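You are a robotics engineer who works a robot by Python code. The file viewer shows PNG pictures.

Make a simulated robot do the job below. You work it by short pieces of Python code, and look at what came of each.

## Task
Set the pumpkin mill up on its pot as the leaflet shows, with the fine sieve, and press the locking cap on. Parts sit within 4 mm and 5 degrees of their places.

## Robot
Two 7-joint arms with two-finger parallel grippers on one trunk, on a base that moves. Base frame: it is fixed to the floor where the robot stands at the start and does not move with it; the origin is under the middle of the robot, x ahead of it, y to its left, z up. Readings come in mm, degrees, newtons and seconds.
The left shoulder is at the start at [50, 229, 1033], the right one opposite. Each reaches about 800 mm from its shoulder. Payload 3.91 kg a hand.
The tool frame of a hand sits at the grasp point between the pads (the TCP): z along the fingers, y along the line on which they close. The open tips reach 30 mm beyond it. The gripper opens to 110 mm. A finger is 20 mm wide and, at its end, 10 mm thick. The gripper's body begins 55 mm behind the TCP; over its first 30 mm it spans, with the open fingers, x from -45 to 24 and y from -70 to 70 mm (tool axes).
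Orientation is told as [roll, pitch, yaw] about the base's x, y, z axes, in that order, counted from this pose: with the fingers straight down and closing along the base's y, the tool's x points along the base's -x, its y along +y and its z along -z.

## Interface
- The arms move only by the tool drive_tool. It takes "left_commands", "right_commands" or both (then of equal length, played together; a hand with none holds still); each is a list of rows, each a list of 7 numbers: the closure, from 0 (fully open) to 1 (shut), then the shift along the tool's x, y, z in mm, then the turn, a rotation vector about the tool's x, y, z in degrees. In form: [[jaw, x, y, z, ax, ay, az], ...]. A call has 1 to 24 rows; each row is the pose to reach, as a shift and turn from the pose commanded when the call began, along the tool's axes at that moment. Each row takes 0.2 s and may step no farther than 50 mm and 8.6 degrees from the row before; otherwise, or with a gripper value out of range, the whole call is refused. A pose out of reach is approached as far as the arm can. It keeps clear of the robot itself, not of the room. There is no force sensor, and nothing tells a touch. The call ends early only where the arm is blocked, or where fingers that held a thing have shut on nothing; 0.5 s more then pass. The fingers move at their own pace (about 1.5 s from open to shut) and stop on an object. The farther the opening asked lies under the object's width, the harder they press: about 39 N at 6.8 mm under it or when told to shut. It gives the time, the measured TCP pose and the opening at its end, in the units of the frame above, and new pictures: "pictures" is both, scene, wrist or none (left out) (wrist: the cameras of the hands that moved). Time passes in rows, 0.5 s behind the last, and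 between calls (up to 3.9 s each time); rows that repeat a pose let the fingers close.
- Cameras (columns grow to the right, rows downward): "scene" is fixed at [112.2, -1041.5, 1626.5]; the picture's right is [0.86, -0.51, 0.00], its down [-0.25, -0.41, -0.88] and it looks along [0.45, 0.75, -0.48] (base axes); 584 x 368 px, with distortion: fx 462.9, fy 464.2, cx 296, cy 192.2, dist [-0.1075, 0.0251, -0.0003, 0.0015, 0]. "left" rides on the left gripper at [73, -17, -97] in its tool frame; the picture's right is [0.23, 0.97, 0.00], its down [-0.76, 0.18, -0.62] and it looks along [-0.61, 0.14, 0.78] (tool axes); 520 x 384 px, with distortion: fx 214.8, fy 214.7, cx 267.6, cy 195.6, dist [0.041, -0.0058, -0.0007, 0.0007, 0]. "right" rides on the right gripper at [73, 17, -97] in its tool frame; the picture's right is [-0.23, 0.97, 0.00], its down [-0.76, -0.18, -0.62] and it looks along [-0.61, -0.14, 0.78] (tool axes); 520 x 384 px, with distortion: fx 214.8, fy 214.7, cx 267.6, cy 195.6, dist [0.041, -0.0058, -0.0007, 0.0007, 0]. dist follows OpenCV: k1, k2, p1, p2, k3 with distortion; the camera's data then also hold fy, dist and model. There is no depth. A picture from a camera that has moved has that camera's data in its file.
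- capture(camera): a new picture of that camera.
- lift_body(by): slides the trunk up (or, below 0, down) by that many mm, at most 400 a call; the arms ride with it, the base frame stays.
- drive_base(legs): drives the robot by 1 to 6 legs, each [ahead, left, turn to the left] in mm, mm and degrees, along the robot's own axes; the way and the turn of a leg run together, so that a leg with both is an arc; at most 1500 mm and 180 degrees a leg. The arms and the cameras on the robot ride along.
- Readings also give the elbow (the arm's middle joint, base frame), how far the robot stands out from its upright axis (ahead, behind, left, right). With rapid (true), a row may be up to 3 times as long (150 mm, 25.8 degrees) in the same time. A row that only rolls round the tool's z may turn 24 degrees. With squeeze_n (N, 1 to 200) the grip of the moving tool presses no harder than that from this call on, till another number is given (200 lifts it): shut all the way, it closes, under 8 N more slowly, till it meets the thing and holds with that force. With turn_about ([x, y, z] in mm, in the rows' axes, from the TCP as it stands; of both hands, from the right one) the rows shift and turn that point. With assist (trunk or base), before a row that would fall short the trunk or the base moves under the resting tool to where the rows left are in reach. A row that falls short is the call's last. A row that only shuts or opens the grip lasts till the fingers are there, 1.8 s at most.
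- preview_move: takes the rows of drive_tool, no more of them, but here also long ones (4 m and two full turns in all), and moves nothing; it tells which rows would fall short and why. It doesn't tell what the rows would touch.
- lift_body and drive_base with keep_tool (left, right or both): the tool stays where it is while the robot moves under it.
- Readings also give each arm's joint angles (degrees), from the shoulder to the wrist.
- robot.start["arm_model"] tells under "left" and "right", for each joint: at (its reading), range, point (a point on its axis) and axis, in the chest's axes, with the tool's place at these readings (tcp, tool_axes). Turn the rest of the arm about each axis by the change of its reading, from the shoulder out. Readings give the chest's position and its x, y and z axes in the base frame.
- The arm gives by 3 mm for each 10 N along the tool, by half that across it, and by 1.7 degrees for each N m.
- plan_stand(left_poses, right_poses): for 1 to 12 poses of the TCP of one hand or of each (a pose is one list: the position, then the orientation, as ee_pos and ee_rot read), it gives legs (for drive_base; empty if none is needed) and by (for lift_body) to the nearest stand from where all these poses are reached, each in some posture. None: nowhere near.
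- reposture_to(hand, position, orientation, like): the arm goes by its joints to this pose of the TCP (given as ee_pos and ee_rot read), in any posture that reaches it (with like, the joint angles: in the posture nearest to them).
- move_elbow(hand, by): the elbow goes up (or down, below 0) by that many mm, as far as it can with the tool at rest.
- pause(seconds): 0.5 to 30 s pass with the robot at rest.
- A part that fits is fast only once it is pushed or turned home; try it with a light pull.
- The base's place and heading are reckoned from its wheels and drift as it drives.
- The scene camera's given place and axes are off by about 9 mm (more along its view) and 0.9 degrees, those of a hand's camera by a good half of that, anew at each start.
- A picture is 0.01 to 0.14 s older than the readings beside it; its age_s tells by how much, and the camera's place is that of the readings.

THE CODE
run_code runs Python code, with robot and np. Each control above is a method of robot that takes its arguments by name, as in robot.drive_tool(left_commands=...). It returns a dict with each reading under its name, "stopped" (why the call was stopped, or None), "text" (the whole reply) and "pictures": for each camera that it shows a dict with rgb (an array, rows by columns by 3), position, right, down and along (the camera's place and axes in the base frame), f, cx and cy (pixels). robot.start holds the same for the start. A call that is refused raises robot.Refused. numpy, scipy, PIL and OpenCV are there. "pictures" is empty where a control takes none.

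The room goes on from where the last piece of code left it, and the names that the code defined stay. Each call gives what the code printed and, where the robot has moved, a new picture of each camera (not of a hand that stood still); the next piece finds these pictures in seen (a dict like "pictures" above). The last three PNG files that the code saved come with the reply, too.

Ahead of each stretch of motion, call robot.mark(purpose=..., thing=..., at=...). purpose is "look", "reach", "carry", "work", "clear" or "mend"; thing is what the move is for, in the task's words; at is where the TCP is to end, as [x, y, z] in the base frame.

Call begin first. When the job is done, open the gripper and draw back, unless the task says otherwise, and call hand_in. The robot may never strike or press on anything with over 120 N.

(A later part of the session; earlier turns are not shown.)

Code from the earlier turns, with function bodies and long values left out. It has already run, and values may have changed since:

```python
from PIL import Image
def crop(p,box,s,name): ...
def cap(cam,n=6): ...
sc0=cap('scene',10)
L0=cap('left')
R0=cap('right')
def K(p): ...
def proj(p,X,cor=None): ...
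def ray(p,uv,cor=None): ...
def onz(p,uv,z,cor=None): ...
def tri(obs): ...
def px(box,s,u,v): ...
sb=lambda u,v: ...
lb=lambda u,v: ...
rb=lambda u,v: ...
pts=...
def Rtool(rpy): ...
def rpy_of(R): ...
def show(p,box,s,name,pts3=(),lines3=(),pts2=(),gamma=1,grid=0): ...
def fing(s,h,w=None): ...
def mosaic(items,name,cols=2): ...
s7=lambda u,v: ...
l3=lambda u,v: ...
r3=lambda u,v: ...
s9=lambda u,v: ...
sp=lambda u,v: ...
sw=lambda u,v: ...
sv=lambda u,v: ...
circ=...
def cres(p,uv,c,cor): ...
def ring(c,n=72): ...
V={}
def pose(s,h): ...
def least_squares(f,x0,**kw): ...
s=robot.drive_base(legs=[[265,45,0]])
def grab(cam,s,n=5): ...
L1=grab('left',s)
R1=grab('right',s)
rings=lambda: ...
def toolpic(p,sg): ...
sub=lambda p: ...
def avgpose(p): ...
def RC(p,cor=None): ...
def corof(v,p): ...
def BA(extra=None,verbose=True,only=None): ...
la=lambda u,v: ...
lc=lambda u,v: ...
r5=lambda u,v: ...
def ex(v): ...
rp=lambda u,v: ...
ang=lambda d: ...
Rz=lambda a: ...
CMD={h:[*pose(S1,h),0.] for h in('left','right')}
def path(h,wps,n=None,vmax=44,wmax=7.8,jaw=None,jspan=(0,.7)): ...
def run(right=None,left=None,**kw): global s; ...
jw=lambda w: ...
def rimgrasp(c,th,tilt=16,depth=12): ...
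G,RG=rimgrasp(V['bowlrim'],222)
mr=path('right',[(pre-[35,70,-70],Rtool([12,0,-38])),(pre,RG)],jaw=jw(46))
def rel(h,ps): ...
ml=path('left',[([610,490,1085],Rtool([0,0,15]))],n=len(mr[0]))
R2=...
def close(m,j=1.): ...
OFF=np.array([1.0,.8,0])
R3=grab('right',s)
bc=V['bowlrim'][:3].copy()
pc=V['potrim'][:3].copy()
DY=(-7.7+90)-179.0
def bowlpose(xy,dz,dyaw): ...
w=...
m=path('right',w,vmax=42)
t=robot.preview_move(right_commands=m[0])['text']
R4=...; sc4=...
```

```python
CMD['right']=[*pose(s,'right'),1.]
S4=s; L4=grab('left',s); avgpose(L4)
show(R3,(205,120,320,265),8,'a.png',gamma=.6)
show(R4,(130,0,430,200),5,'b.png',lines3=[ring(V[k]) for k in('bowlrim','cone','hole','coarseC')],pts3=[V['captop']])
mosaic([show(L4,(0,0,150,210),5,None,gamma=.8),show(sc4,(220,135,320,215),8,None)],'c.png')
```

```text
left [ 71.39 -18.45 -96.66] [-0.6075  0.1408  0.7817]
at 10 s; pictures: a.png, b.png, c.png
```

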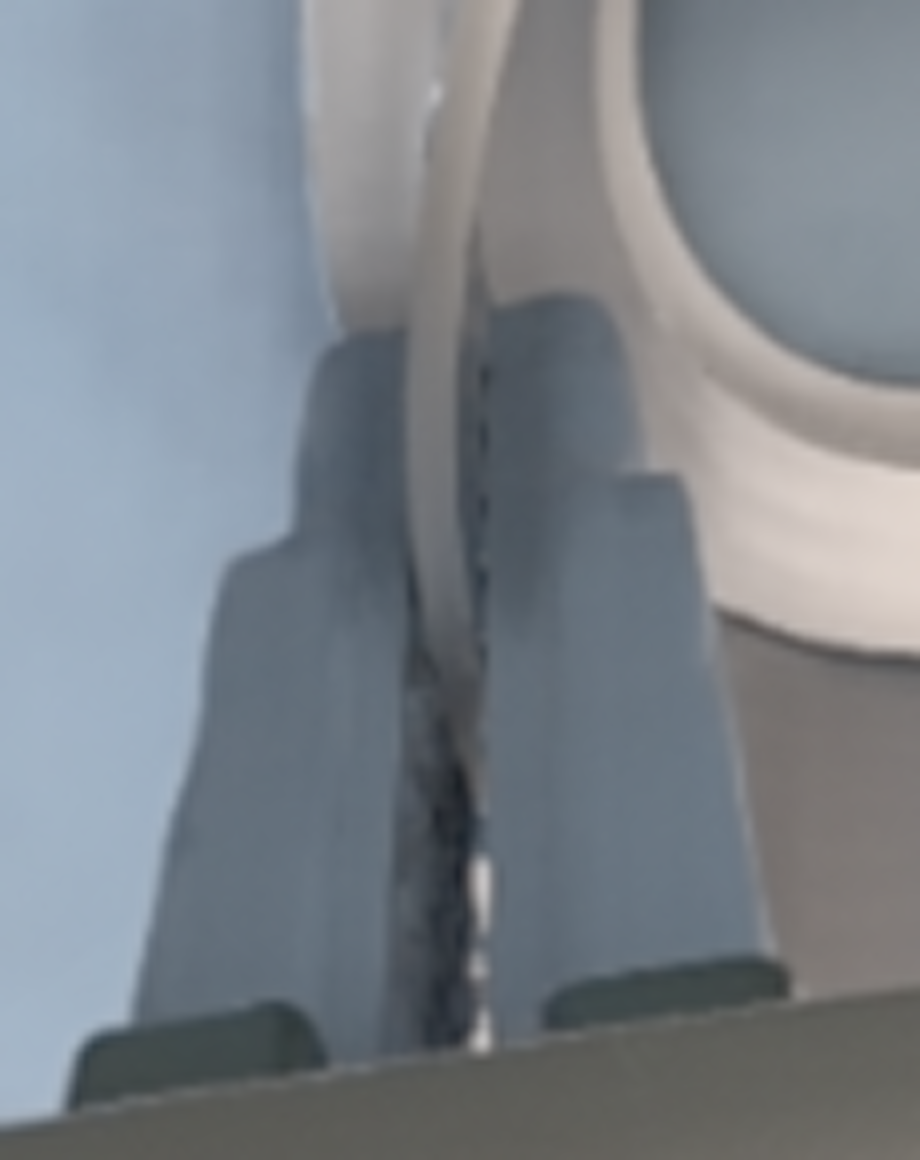

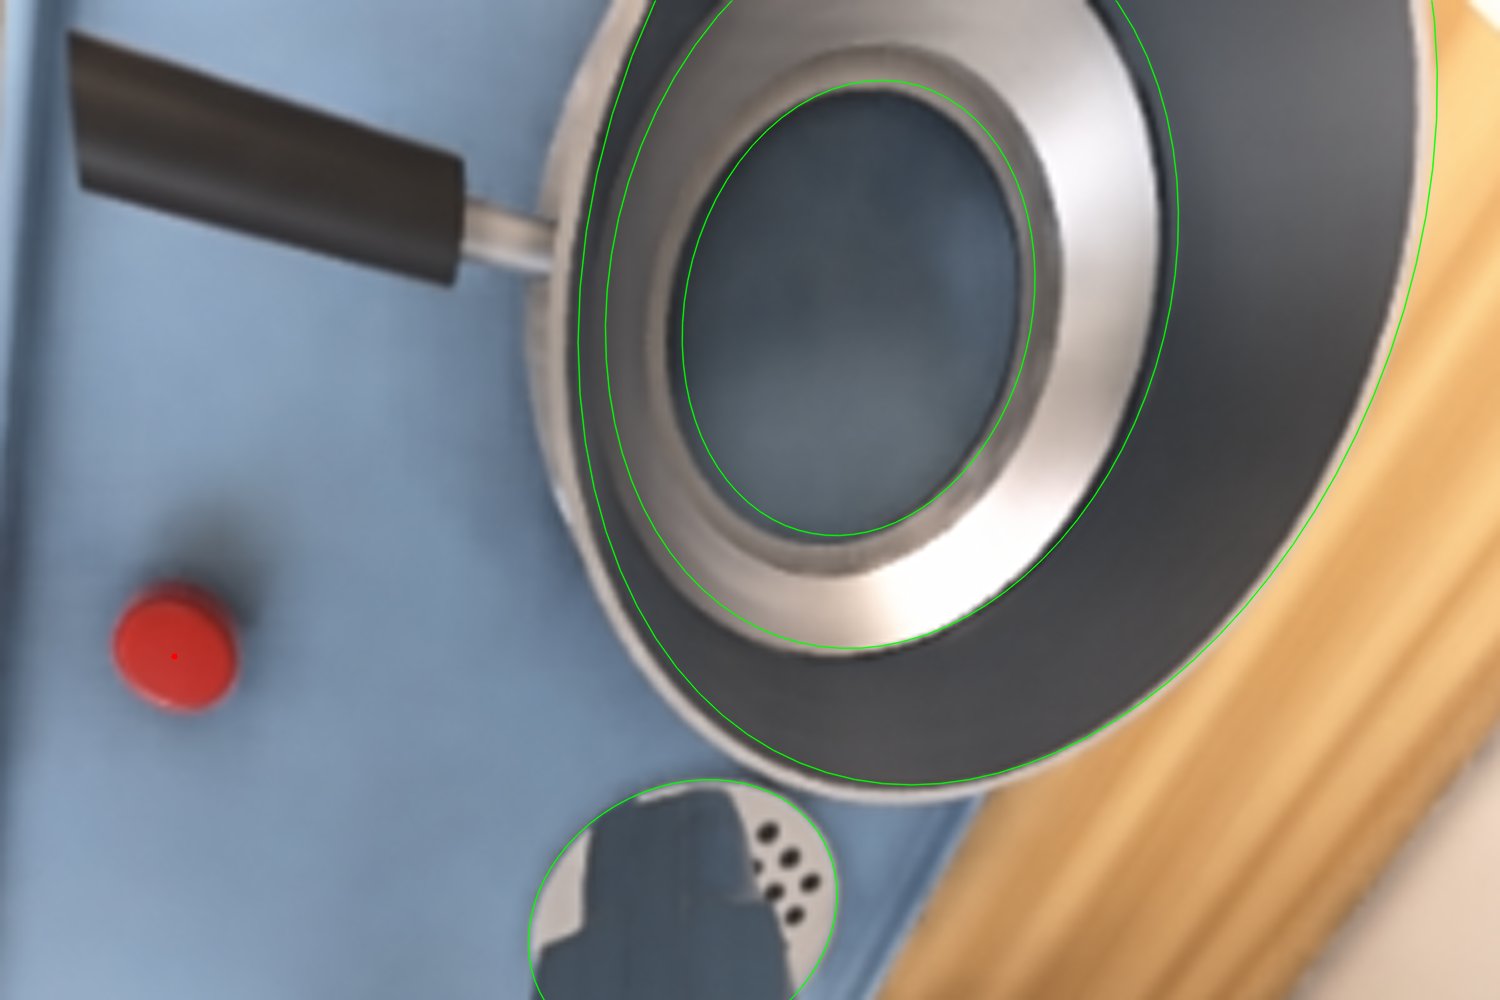

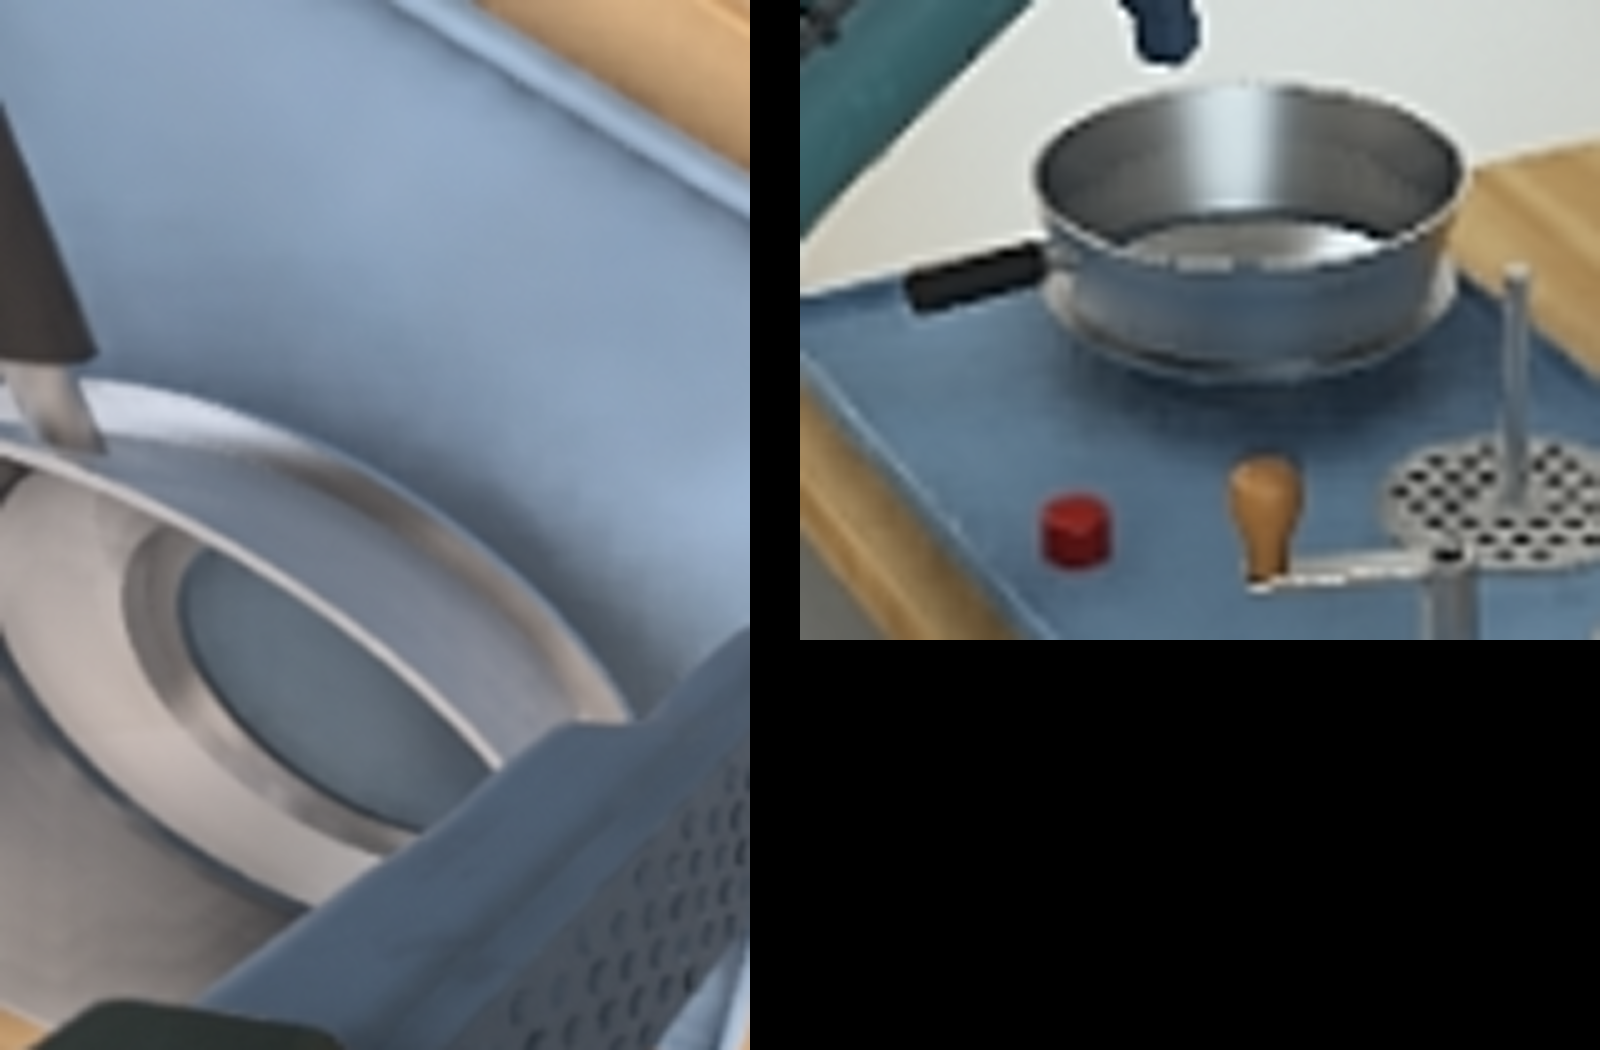

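```python
r4=lambda u,v:px((130,0),5,u,v); l4=lambda u,v:px((0,0),5,u,v); s4=lambda u,v:px((220,135),8,u-800,v); r2=lambda u,v:px((100,40),3,u,v)
circ['rim2']=dict(x=[808,268,940.6,93.3],obs=[(R4,[r4(*a) for a in[(618,40),(575,180),(559,350),(590,550),(680,707),(790,780),(900,798),(1080,748),(1250,600),(1370,380),(1424,100)]]),(L4,[l4(*a) for a in[(10,449),(150,507),(300,600),(410,685),(490,762)]]),(sc4,[s4(*a) for a in[(1033,180),(1090,115),(1250,84),(1400,110),(1468,175),(1400,243),(1250,265),(1100,245)]])])
circ['hole2']=dict(x=[808,268,861,50],obs=[(R4,[r4(*a) for a in[(666,340),(700,205),(780,115),(865,89),(970,138),(1019,280),(985,430),(900,520),(820,544),(710,485)]])])
circ['hole']['obs'].append((R2,[r2(*a) for a in[(546,180),(580,70),(690,0),(770,35),(795,115),(750,245),(645,298),(570,262)]]))
pts['captop']+= [(R4,r4(174,657)),(R2,r2(138,343))]
PICS=[L0,R0,L1,R1,R2,R4,L4]
ex0=ex
def ex(v): return np.r_[ex0(v),(v['rim2'][:2]-v['hole2'][:2])/.3,(v['rim2'][2:]-v['bowlrim'][2:])/.2,(v['hole2'][2:]-v['hole'][2:])/.2]
r=BA(ex,only=['rim2','hole2','captop','potrim','finetop','tubetop','bowlrim'])
r3b=lambda u,v:px((100,0),3,u,v)
E2=[(R4,r4(*a)) for a in[(75,31),(260,93),(455,155),(88,189),(260,236),(448,287)]]+[(L4,l4(3,103)),(L4,l4(95,345))]+[(sc4,s4(*a)) for a in[(915,273),(1030,241),(925,314),(1040,279)]]
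E1=[(R1,r5(*a)) for a in[(1326,222),(1428,22),(1408,226)]]+[(L0,lb(*a)) for a in[(1072,555),(1120,460),(1108,570),(1161,475)]]+[(sc0,sw(*a)) for a in[(135,362),(315,326),(140,418),(330,380)]]
def hres(x):
    out=[]
    for E,c,ph in((E2,V['rim2'],x[0]),(E1,V['bowlrim'],x[1])):
        e=np.array([np.cos(np.radians(ph)),np.sin(np.radians(ph))]); A=np.r_[c[:2]+110*e,x[2]];B_=np.r_[c[:2]+171*e,x[3]]
        for p,uv in E:
            C,d=ray(p,uv); n=np.cross(d,B_-A); n/=np.linalg.norm(n); out.append((abs(n@(A-C))-x[4])/np.linalg.norm(A-C)*p['f'])
    return np.array(out)
o=least_squares(hres,[191,179,930,935,10]); print(o.x,o.fun); HX=o.x
print(onz(R4,np.array([r4(76,108),r4(458,222)]),933)-V['rim2'][:3])
```

```text
cam_scene [ 0.16 -1.3  25.72 -0.54 -0.04 -0.58] sd [2.76 2.57 3.72 0.1  0.11 0.12] []
cam_left [ 5.66  1.13  8.35 -0.07 -0.06 -0.15] sd [0.31 0.54 1.12 0.11 0.11 0.09] []
cam_right [ 1.02 -3.34 -1.65  0.05  0.26  0.2 ] sd [0.36 0.54 1.17 0.1  0.1  0.09] []
captop [663.68 143.31 875.86] sd [0.67 0.57 1.41] ['1.4']
tubetop [710.63 -63.48 949.36] sd [1.23 0.81 1.85] ['0.6']
finetop [846.82 -56.18 965.2 ] sd [0.99 0.73 1.43] ['1.8']
potrim [ 723.92 -352.57  949.33   82.41] sd [1.11 1.09 1.51 0.34] ['1.1', '1.4', '2.3']
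bowlrim [813.89 271.56 941.61  93.22] sd [0.8  0.57 1.34 0.25] ['0.6', '1.5', '2.9', '2.0']
rim2 [810.33 267.51 941.75  93.4 ] sd [0.79 0.61 1.33 0.29] ['1.3', '1.7', '0.9']
hole2 [810.04 267.63 861.62  49.89] sd [0.83 0.63 1.59 0.22] ['0.8']
n0 [ 0.15  0.41 -0.42 -0.06 -0.05 -0.06] sd [0.48 0.46 0.45 0.08 0.09 0.09] ['0.8']
n1 [-0.12 -0.04  0.11  0.02 -0.05  0.02] sd [0.48 0.47 0.47 0.08 0.08 0.09] ['0.5']
n2 [-0.09 -0.28  0.02  0.09 -0.06 -0.05] sd [0.43 0.42 0.41 0.08 0.08 0.08] ['0.9']
n3 [ 0.17  0.17 -0.44 -0.05  0.05  0.1 ] sd [0.47 0.44 0.43 0.08 0.07 0.07] ['1.0']
n4 [ 0.17 -0.01  0.27  0.02  0.03 -0.06] sd [0.43 0.42 0.43 0.09 0.09 0.09] ['0.6']
n5 [-0.3  -0.1   0.33 -0.02 -0.06  0.01] sd [0.43 0.42 0.42 0.08 0.08 0.09] ['0.7']
n6 [ 0.14 -0.13  0.13  0.01  0.04  0.02] sd [0.48 0.46 0.48 0.1  0.09 0.09] ['0.4']
TP [ 0.47 -0.12  0.3   0.55  0.09  0.55  0.62  0.12  0.43  0.04  0.96  0.88  0.23 -1.13  0.2  -0.63 -0.22  0.47 -0.49  0.3  -1.35 -0.02]
extra [ 0.07 -0.27 -1.07  0.26  0.41  0.13 -0.53  0.08 -0.05 -0.53 -0.42  0.2  -0.05  0.25 -0.02  0.97 -0.38  0.67  0.91 -0.26  0.01]
[188.15 177.89 931.37 934.04   9.26] [ 0.04 -0.08  0.04  0.35  0.27  0.25  0.71  0.94 -0.05  0.   -0.34 -0.65 -0.06 -0.51  0.18 -0.25 -0.08 -0.52 -0.62 -0.22  0.15 -0.66 -0.99]
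[[-166.87  -23.7    -8.75]
 [-109.41  -15.41   -8.75]]
at 10 s; pictures: none, as the robot has not moved
```

```python
bc=V['rim2'][:3].copy(); pc=V['potrim'][:3].copy()
ev=lambda a:np.array([np.cos(np.radians(a)),np.sin(np.radians(a)),0])
def hpose(xy,dz,ph,tilt,r=136): return np.r_[xy,932.6+dz]+r*ev(ph),Rtool([0,-tilt,ph-180])
for h in('left','right'):
  for tilt in(50,58,65):
    seq=[hpose(bc[:2],60,188.1,tilt),hpose(bc[:2],0,188.1,tilt),hpose(bc[:2],60,188.1,tilt),hpose([810,180],150,165,tilt),hpose([790,-60],170,120,tilt),hpose(pc[:2],120,82.3,tilt),hpose(pc[:2],64,82.3,tilt)]
    rr=rel(h,seq)
    if h=='left': oth=dict(right_commands=rel('right',[([640,-330,1130],Rtool([0,0,-70]))])*len(rr))
    else: oth={}
    print(h,tilt,robot.preview_move(**{h+'_commands':rr},**oth)['text'])
```

```text
left 50 left hand would fall short: row 1, 2, 3, 4, 5, 6, 7 (row 1: joint 4 at its end (1 is at the shoulder); short by 83.0 mm and 16.0 degrees; another posture of the arm reaches the last pose; with assist the robot looks for a place from which the rows are in reach)
left 58 left hand would fall short: row 1, 2, 3, 4, 5 (row 1: joint 4 at its end (1 is at the shoulder); short by 109.0 mm and 24.0 degrees; another posture of the arm reaches the last pose; with assist the robot looks for a place from which the rows are in reach)
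left 65 left hand would fall short: row 1, 2, 3, 4, 5 (row 1: joint 4 at its end (1 is at the shoulder); short by 127.0 mm and 32.0 degrees; another posture of the arm reaches the last pose; with assist the robot looks for a place from which the rows are in reach)
right 50 every row is in reach
right 58 right hand would fall short: row 4 (row 4: joint 2, 6 at its end (1 is at the shoulder); short by 20.0 mm and 5.0 degrees; another posture of the arm reaches the last pose; with assist the robot looks for a place from which the rows are in reach)
right 65 right hand would fall short: row 4, 5 (row 4: joint 2, 6 at its end (1 is at the shoulder); short by 31.0 mm and 8.0 degrees; another posture of the arm reaches the last pose; with assist the robot looks for a place from which the rows are in reach)
at 10 s; pictures: scene
```

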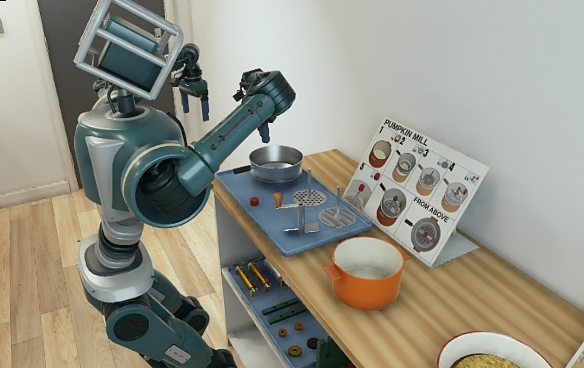

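```python
import re
for tilt in(58,62,66):
  for name,hs in(('late',[188,186,175,150,115]),('mid',[186,175,155,130,105]),('early',[180,155,125,100,88]),('v late',[188,188,185,170,130])):
    seq=[hpose(bc[:2],60,188.1,tilt),hpose(bc[:2],0,188.1,tilt),hpose(bc[:2],60,188.1,tilt)]+[hpose(xy,dz,ph,tilt) for xy,dz,ph in zip([[815,240],[825,130],[825,10],[810,-110],[780,-240]],[125,140,140,140,135],hs)]+[hpose(pc[:2],120,82.3,tilt),hpose(pc[:2],64,82.3,tilt)]
    print(tilt,name,robot.preview_move(right_commands=rel('right',seq))['text'][:150])
```

```text
58 late every row is in reach
58 mid every row is in reach
58 early right hand would fall short: row 6, 7 (row 6: joint 2, 6 at its end (1 is at the shoulder); short by 48.0 mm and 20.0 degrees; another posture of the 
58 v late every row is in reach
62 late every row is in reach
62 mid every row is in reach
62 early right hand would fall short: row 5, 6, 7 (row 5: joint 2, 6 at its end (1 is at the shoulder); short by 13.0 mm and 6.0 degrees; another posture of th
62 v late every row is in reach
66 late every row is in reach
66 mid every row is in reach
66 early right hand would fall short: row 5, 6, 7 (row 5: joint 2, 6 at its end (1 is at the shoulder); short by 34.0 mm and 16.0 degrees; another posture of t
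66 v late right hand would fall short: row 7 (row 7: joint 4 at its end (1 is at the shoulder); short by 12.0 mm and 2.0 degrees; another posture of the arm rea
at 10 s; pictures: scene
```

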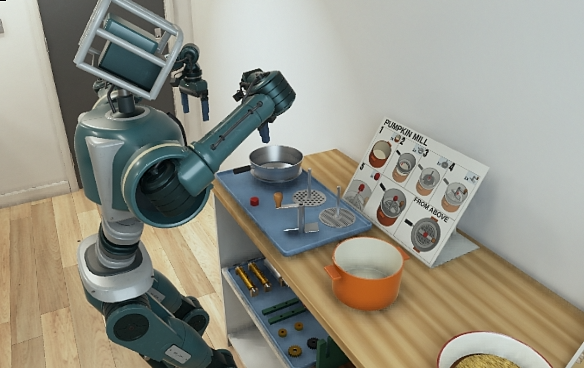

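```python
TI=64
G,RG=hpose(bc[:2],0,188.1,TI)
robot.mark(purpose="mend",thing="mill bowl, by its handle",at=G.round().tolist())
m=path('right',[(G+[5,-12,90],Rtool([4,-48,-8])),(G+[-8,-1,40],RG)],jaw=jw(48))
t=robot.preview_move(right_commands=m[0])['text']; print(len(m[0]),t)
def hlines(c,ph,dz=0):
    e=ev(ph);n=ev(ph+90);c=np.r_[c[:2],dz]
    return [np.array([c+r*e+[0,0,z]+9.3*(np.cos(a)*n+np.sin(a)*np.array([0,0,1])) for a in np.linspace(0,2*np.pi,25)]) for r,z in((110,931.4),(169,934))]
if 'every' in t:
    run(right=m)
    R5=grab('right',s); avgpose(R5); L5=grab('left',s); avgpose(L5)
    show(R5,(50,0,470,290),3,'a.png',lines3=[ring(V['rim2']),ring(np.r_[bc[:2],V['flange'][2:]])]+hlines(bc,188.1)+fing(s,'right'))
```

```text
13 every row is in reach
right 13 rows; cmd [667.68 247.35 972.6 ] [  0.  -64.    8.1] meas [666.2 248.4 973.9] [-0.6, -64.0, 8.7] err [-1.48  1.05  1.3 ] w 47.2 q [90.1, -23.6, -109.3, 91.3, -150.2, 95.6, -65.6] elbow [598.9, -44.3, 1156.3]
stopped None chest [272.2, 46.6, 1161.8] base [274.8, 44.0, -0.4]
right [ 72.35  15.91 -96.73] [-0.6056 -0.1414  0.7831]
left [ 71.39 -18.45 -96.66] [-0.6076  0.1409  0.7816]
at 14 s; pictures: scene, right, a.png
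```

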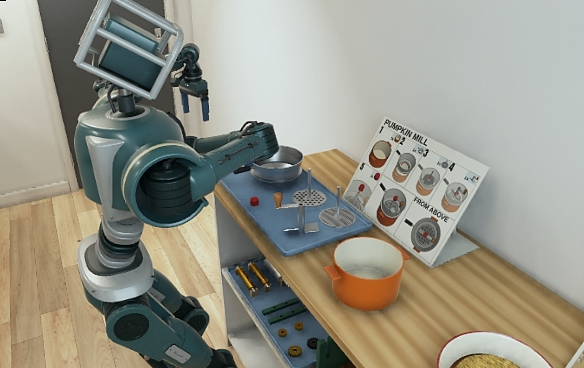

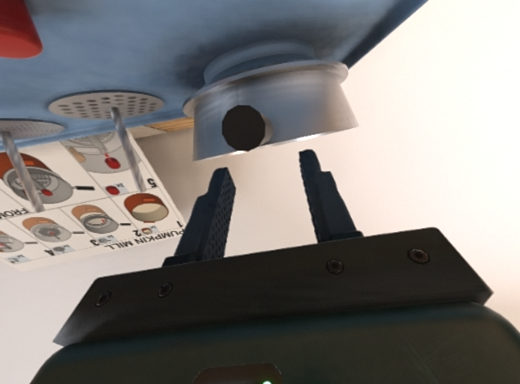

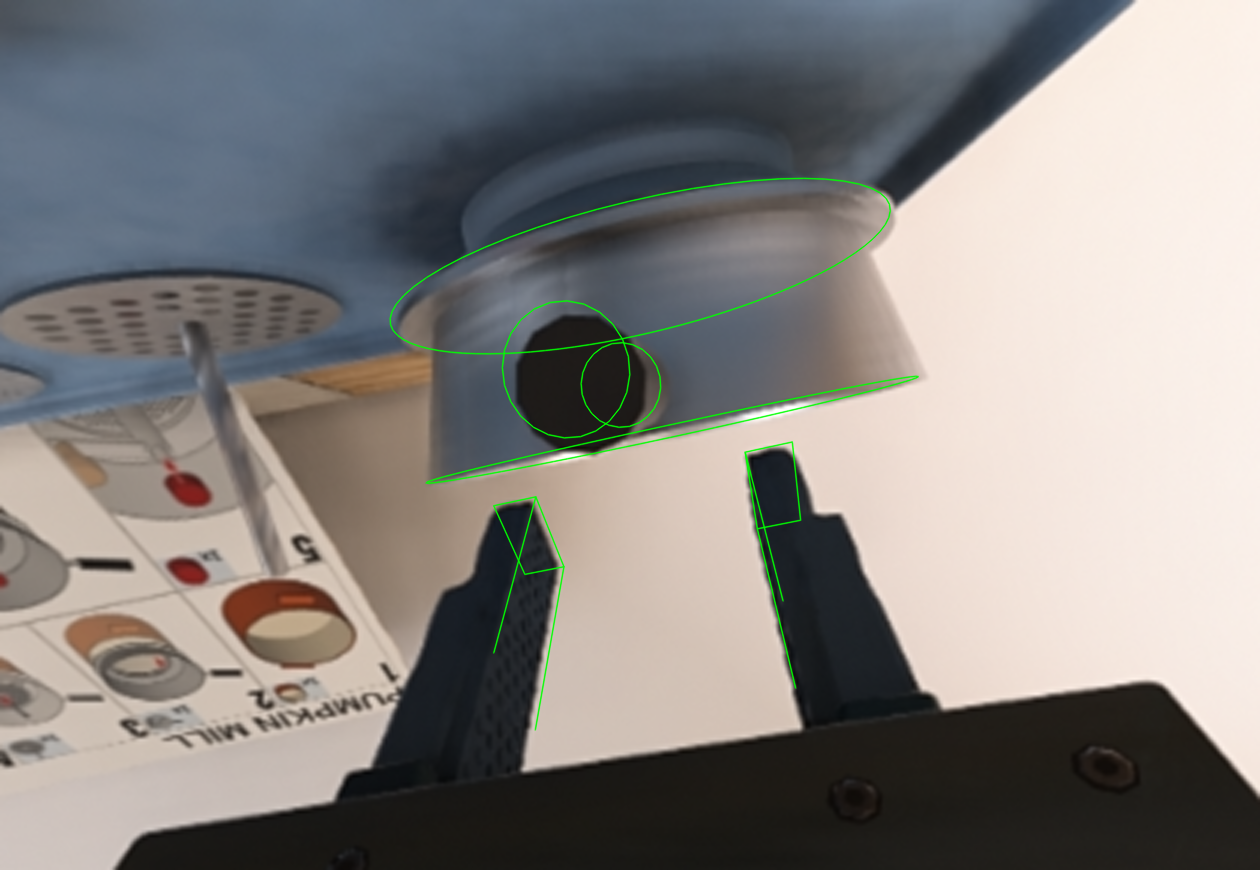

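```python
c=show(R5,(0,125,190,275),7,None); Image.fromarray(c[::-1,::-1]).save('b.png')
m=close(path('right',[(G+[1,.6,1.2],RG)],vmax=20,jaw=jw(36)))
t=robot.preview_move(right_commands=m[0])['text']; print(len(m[0]),t)
if 'every' in t:
    run(right=m)
    R6=grab('right',s); avgpose(R6); L6=grab('left',s); avgpose(L6)
    mosaic([show(R6,(130,90,420,290),4,None,lines3=[ring(V['rim2']),ring(np.r_[bc[:2],V['flange'][2:]])]+hlines(bc,188.1),gamma=.6),show(L6,(0,0,100,200),4,None,gamma=.6)],'a.png')
```

```text
5 every row is in reach
right 5 rows; cmd [676.68 248.95 933.8 ] [  0.  -64.    8.1] meas [676.4 249.6 936.6] [0.1, -63.6, 8.1] err [-0.28  0.65  2.8 ] w 19.6 q [84.3, -23.7, -112.5, 87.0, -154.9, 92.9, -65.5] elbow [595.3, -43.3, 1125.5]
stopped None chest [271.6, 46.9, 1160.3] base [274.8, 44.0, -0.4]
right [ 72.34  17.91 -96.9 ] [-0.6067 -0.1403  0.7825]
left [ 71.49 -18.57 -96.54] [-0.6087  0.141   0.7808]
at 16 s; pictures: scene, right, b.png
```

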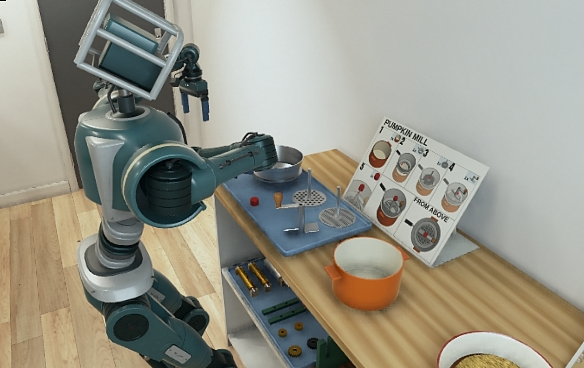

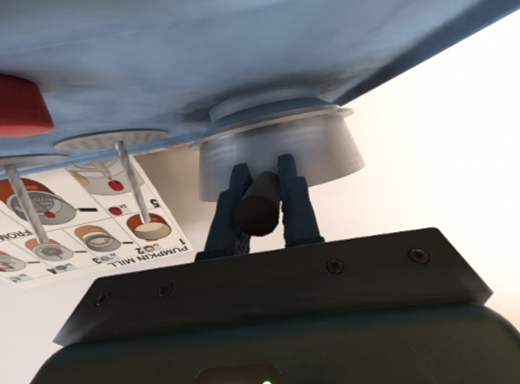

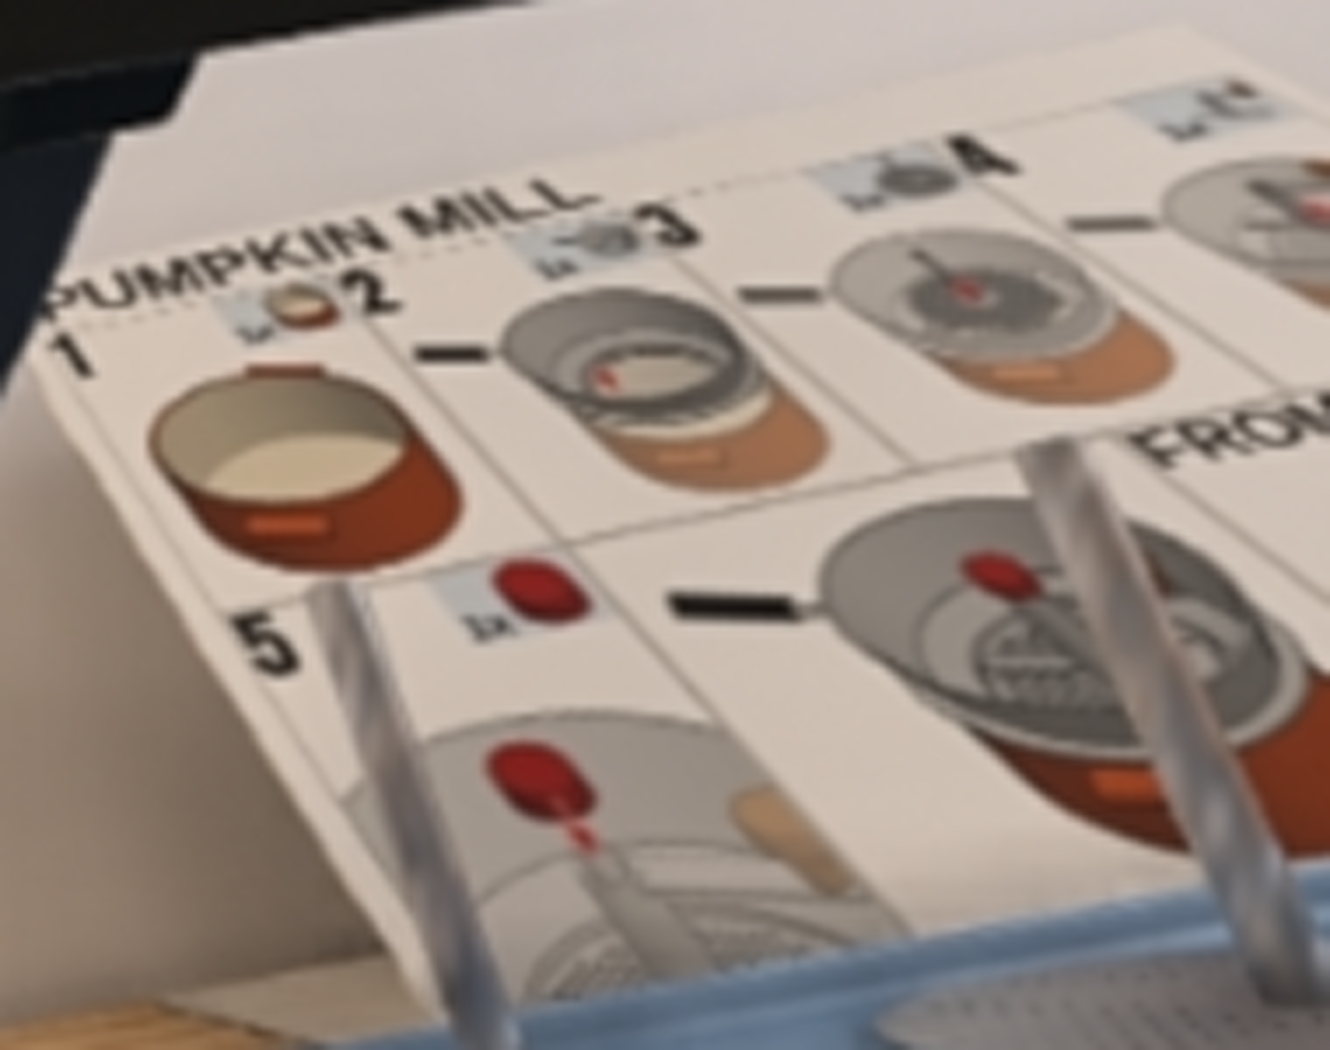

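```python
S6=s
robot.mark(purpose="carry",thing="mill bowl",at=hpose(pc[:2],66,82.3,TI)[0].round().tolist())
m=path('right',[(CMD['right'][0]+[0,0,28],RG)],n=4)
run(right=m)
R7=grab('right',s); avgpose(R7); L7=grab('left',s); avgpose(L7)
mosaic([show(R6,(170,70,390,260),3,None,gamma=.6),show(R7,(170,70,390,260),3,None,gamma=.6),show(L6,(0,0,220,200),3,None,gamma=.6),show(L7,(0,0,220,200),3,None,gamma=.6)],'c.png')
```

```text
right 4 rows; cmd [676.68 248.95 961.8 ] [  0.  -64.    8.1] meas [676.  249.3 961.9] [-0.1, -63.7, 8.5] err [-0.68  0.35  0.1 ] w 19.6 q [86.4, -22.7, -108.8, 89.4, -153.7, 94.8, -67.9] elbow [597.3, -44.0, 1135.6]
stopped None chest [271.9, 47.0, 1160.1] base [274.8, 44.0, -0.4]
right [ 72.96  17.82 -98.23] [-0.6055 -0.1422  0.783 ]
left [ 72.68 -18.77 -96.94] [-0.608   0.141   0.7813]
at 17 s; pictures: scene, right, c.png
```

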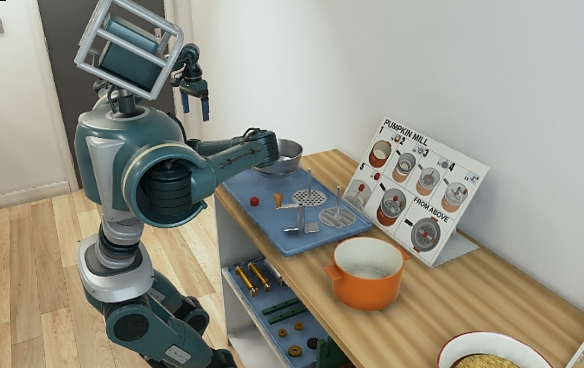

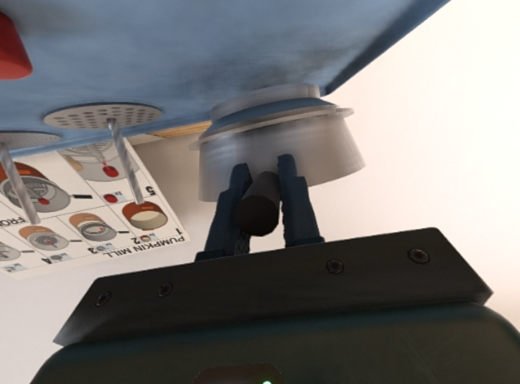

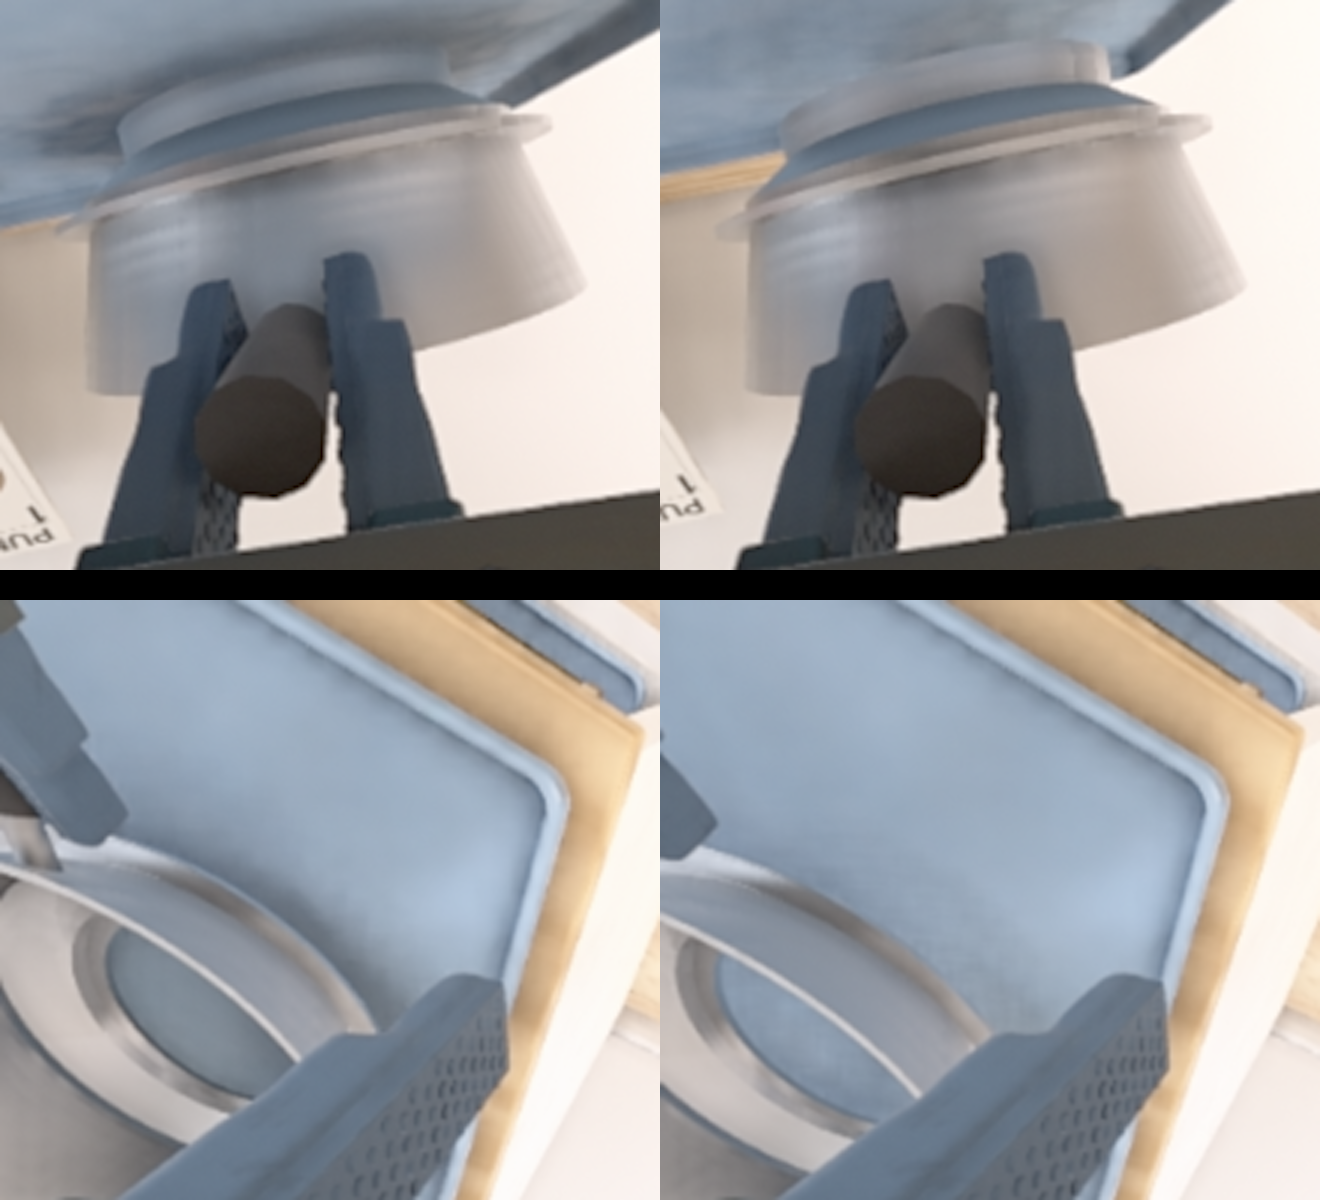

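```python
def hp(xy,dz,ph): return hpose(xy,dz+4,ph,TI,135.3)
w=[hp(bc[:2]+[1,-2],65,188.1)]+[hp(xy,dz,ph) for xy,dz,ph in zip([[815,230],[822,130],[822,10],[808,-110],[778,-240]],[128,142,145,145,140],[187,181,166,141,111])]+[hp([734,-336],128,87),hp(pc[:2],104,82.3)]
m=path('right',w,vmax=42,wmax=7.5); t=robot.preview_move(right_commands=m[0])['text']; print(len(m[0]),t)
rows=np.array(m[0]); print(np.linalg.norm(np.diff(rows[:,1:4],axis=0),axis=1))
if 'every' in t:
    run(right=m)
    R8=grab('right',s); avgpose(R8); sc8=grab('scene',s)
    ln=[ring(V['potrim'])]+[ring(np.r_[pc[:2],V[k][2]+104,V[k][3]]) for k in('bowlrim','flange')]
    show(R8,(140,0,400,240),5,'a.png',lines3=ln,pts3=[V['earA'],V['earB']],gamma=.7)
    show(sc8,(290,150,440,320),6,'b.png',lines3=ln)
```

```text
22 every row is in reach
[26.89 41.62 33.85 35.28 41.44 40.13 39.21 26.43 19.14 16.51 17.27 19.61 20.29 20.96 21.64 22.6  24.79 25.8  25.28 21.31 12.24]
right 22 rows; cmd [ 742.05 -218.49 1040.6 ] [  0.  -64.  -97.7] meas [ 741.7 -216.3 1043.1] [0.3, -63.6, -98.0] err [-0.35  2.19  2.5 ] w 19.6 q [119.7, 10.3, -141.4, 88.6, -81.0, 109.2, -26.4] elbow [597.4, -227.8, 1302.3]
stopped None chest [271.8, 46.7, 1160.7] base [274.8, 44.0, -0.4]
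right [ 72.46  17.63 -96.62] [-0.6078 -0.1407  0.7815]
at 22 s; pictures: scene, right, a.png, b.png
```

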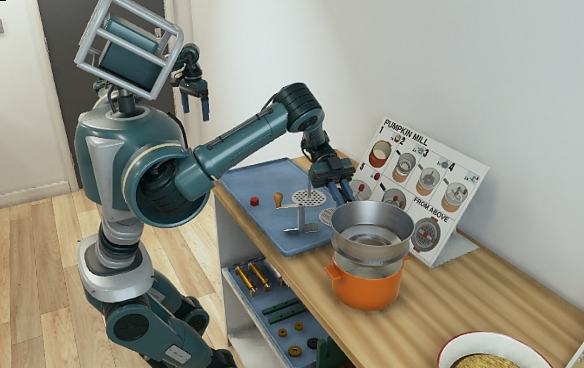

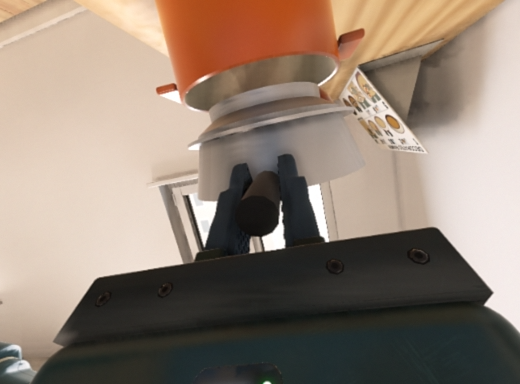

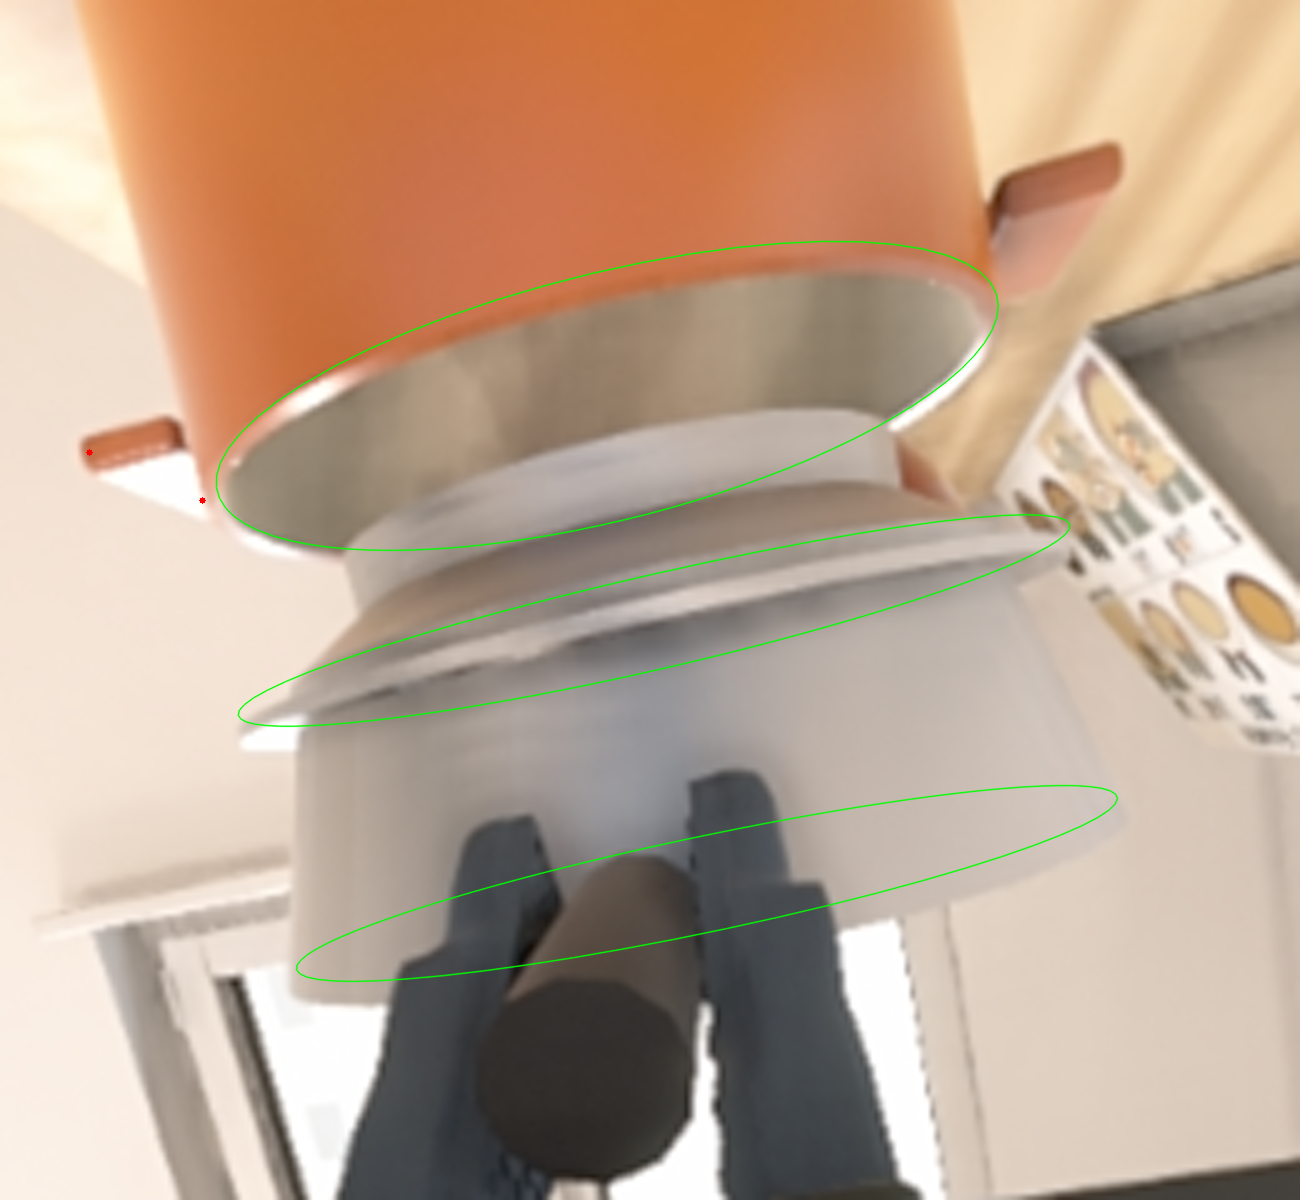

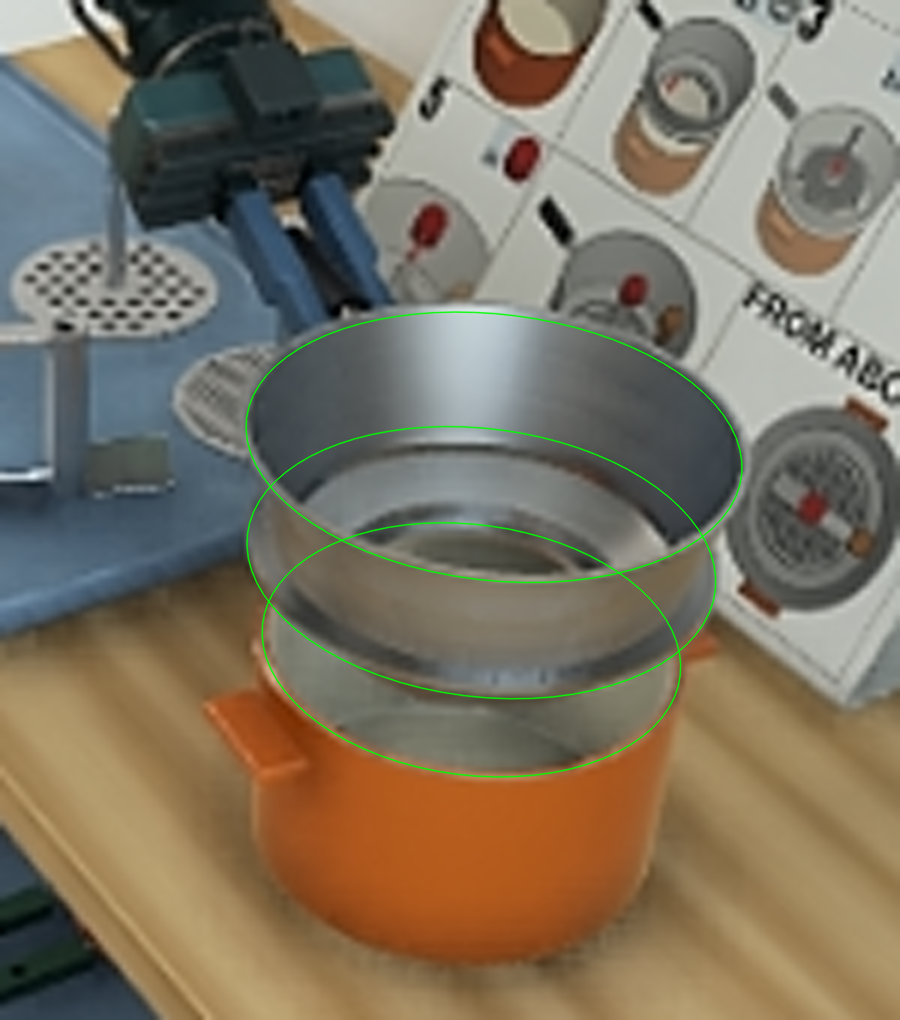

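```python
m=path('right',[(CMD['right'][0]+[-.3,-1.0,-41.5],CMD['right'][1])],n=7)
t=robot.preview_move(right_commands=m[0])['text']; print(len(m[0]),t)
if 'every' in t:
    run(right=m)
    R9=grab('right',s); avgpose(R9); sc9=grab('scene',s)
    ln=[ring(V['potrim'])]+[ring(np.r_[pc[:2],V[k][2]+65,V[k][3]]) for k in('bowlrim','flange')]
    show(R9,(140,40,400,240),5,'a.png',pts3=[V['earA'],V['earB']],gamma=.8)
    show(sc9,(290,170,440,320),6,'b.png',lines3=ln[1:],pts3=[V['earA'],V['earB']])
```

```text
7 every row is in reach
right 7 rows; cmd [ 741.75 -219.49  999.1 ] [  0.  -64.  -97.7] meas [ 743.5 -218.3  999.7] [1.8, -65.1, -99.4] err [1.75 1.19 0.6 ] w 19.6 q [113.9, 8.8, -142.9, 86.6, -82.8, 107.3, -22.8] elbow [610.2, -218.8, 1273.3]
stopped None chest [271.3, 47.0, 1160.8] base [274.8, 44.0, -0.4]
right [ 70.84  16.28 -98.24] [-0.6038 -0.1439  0.7841]
at 24 s; pictures: scene, right, a.png, b.png
```

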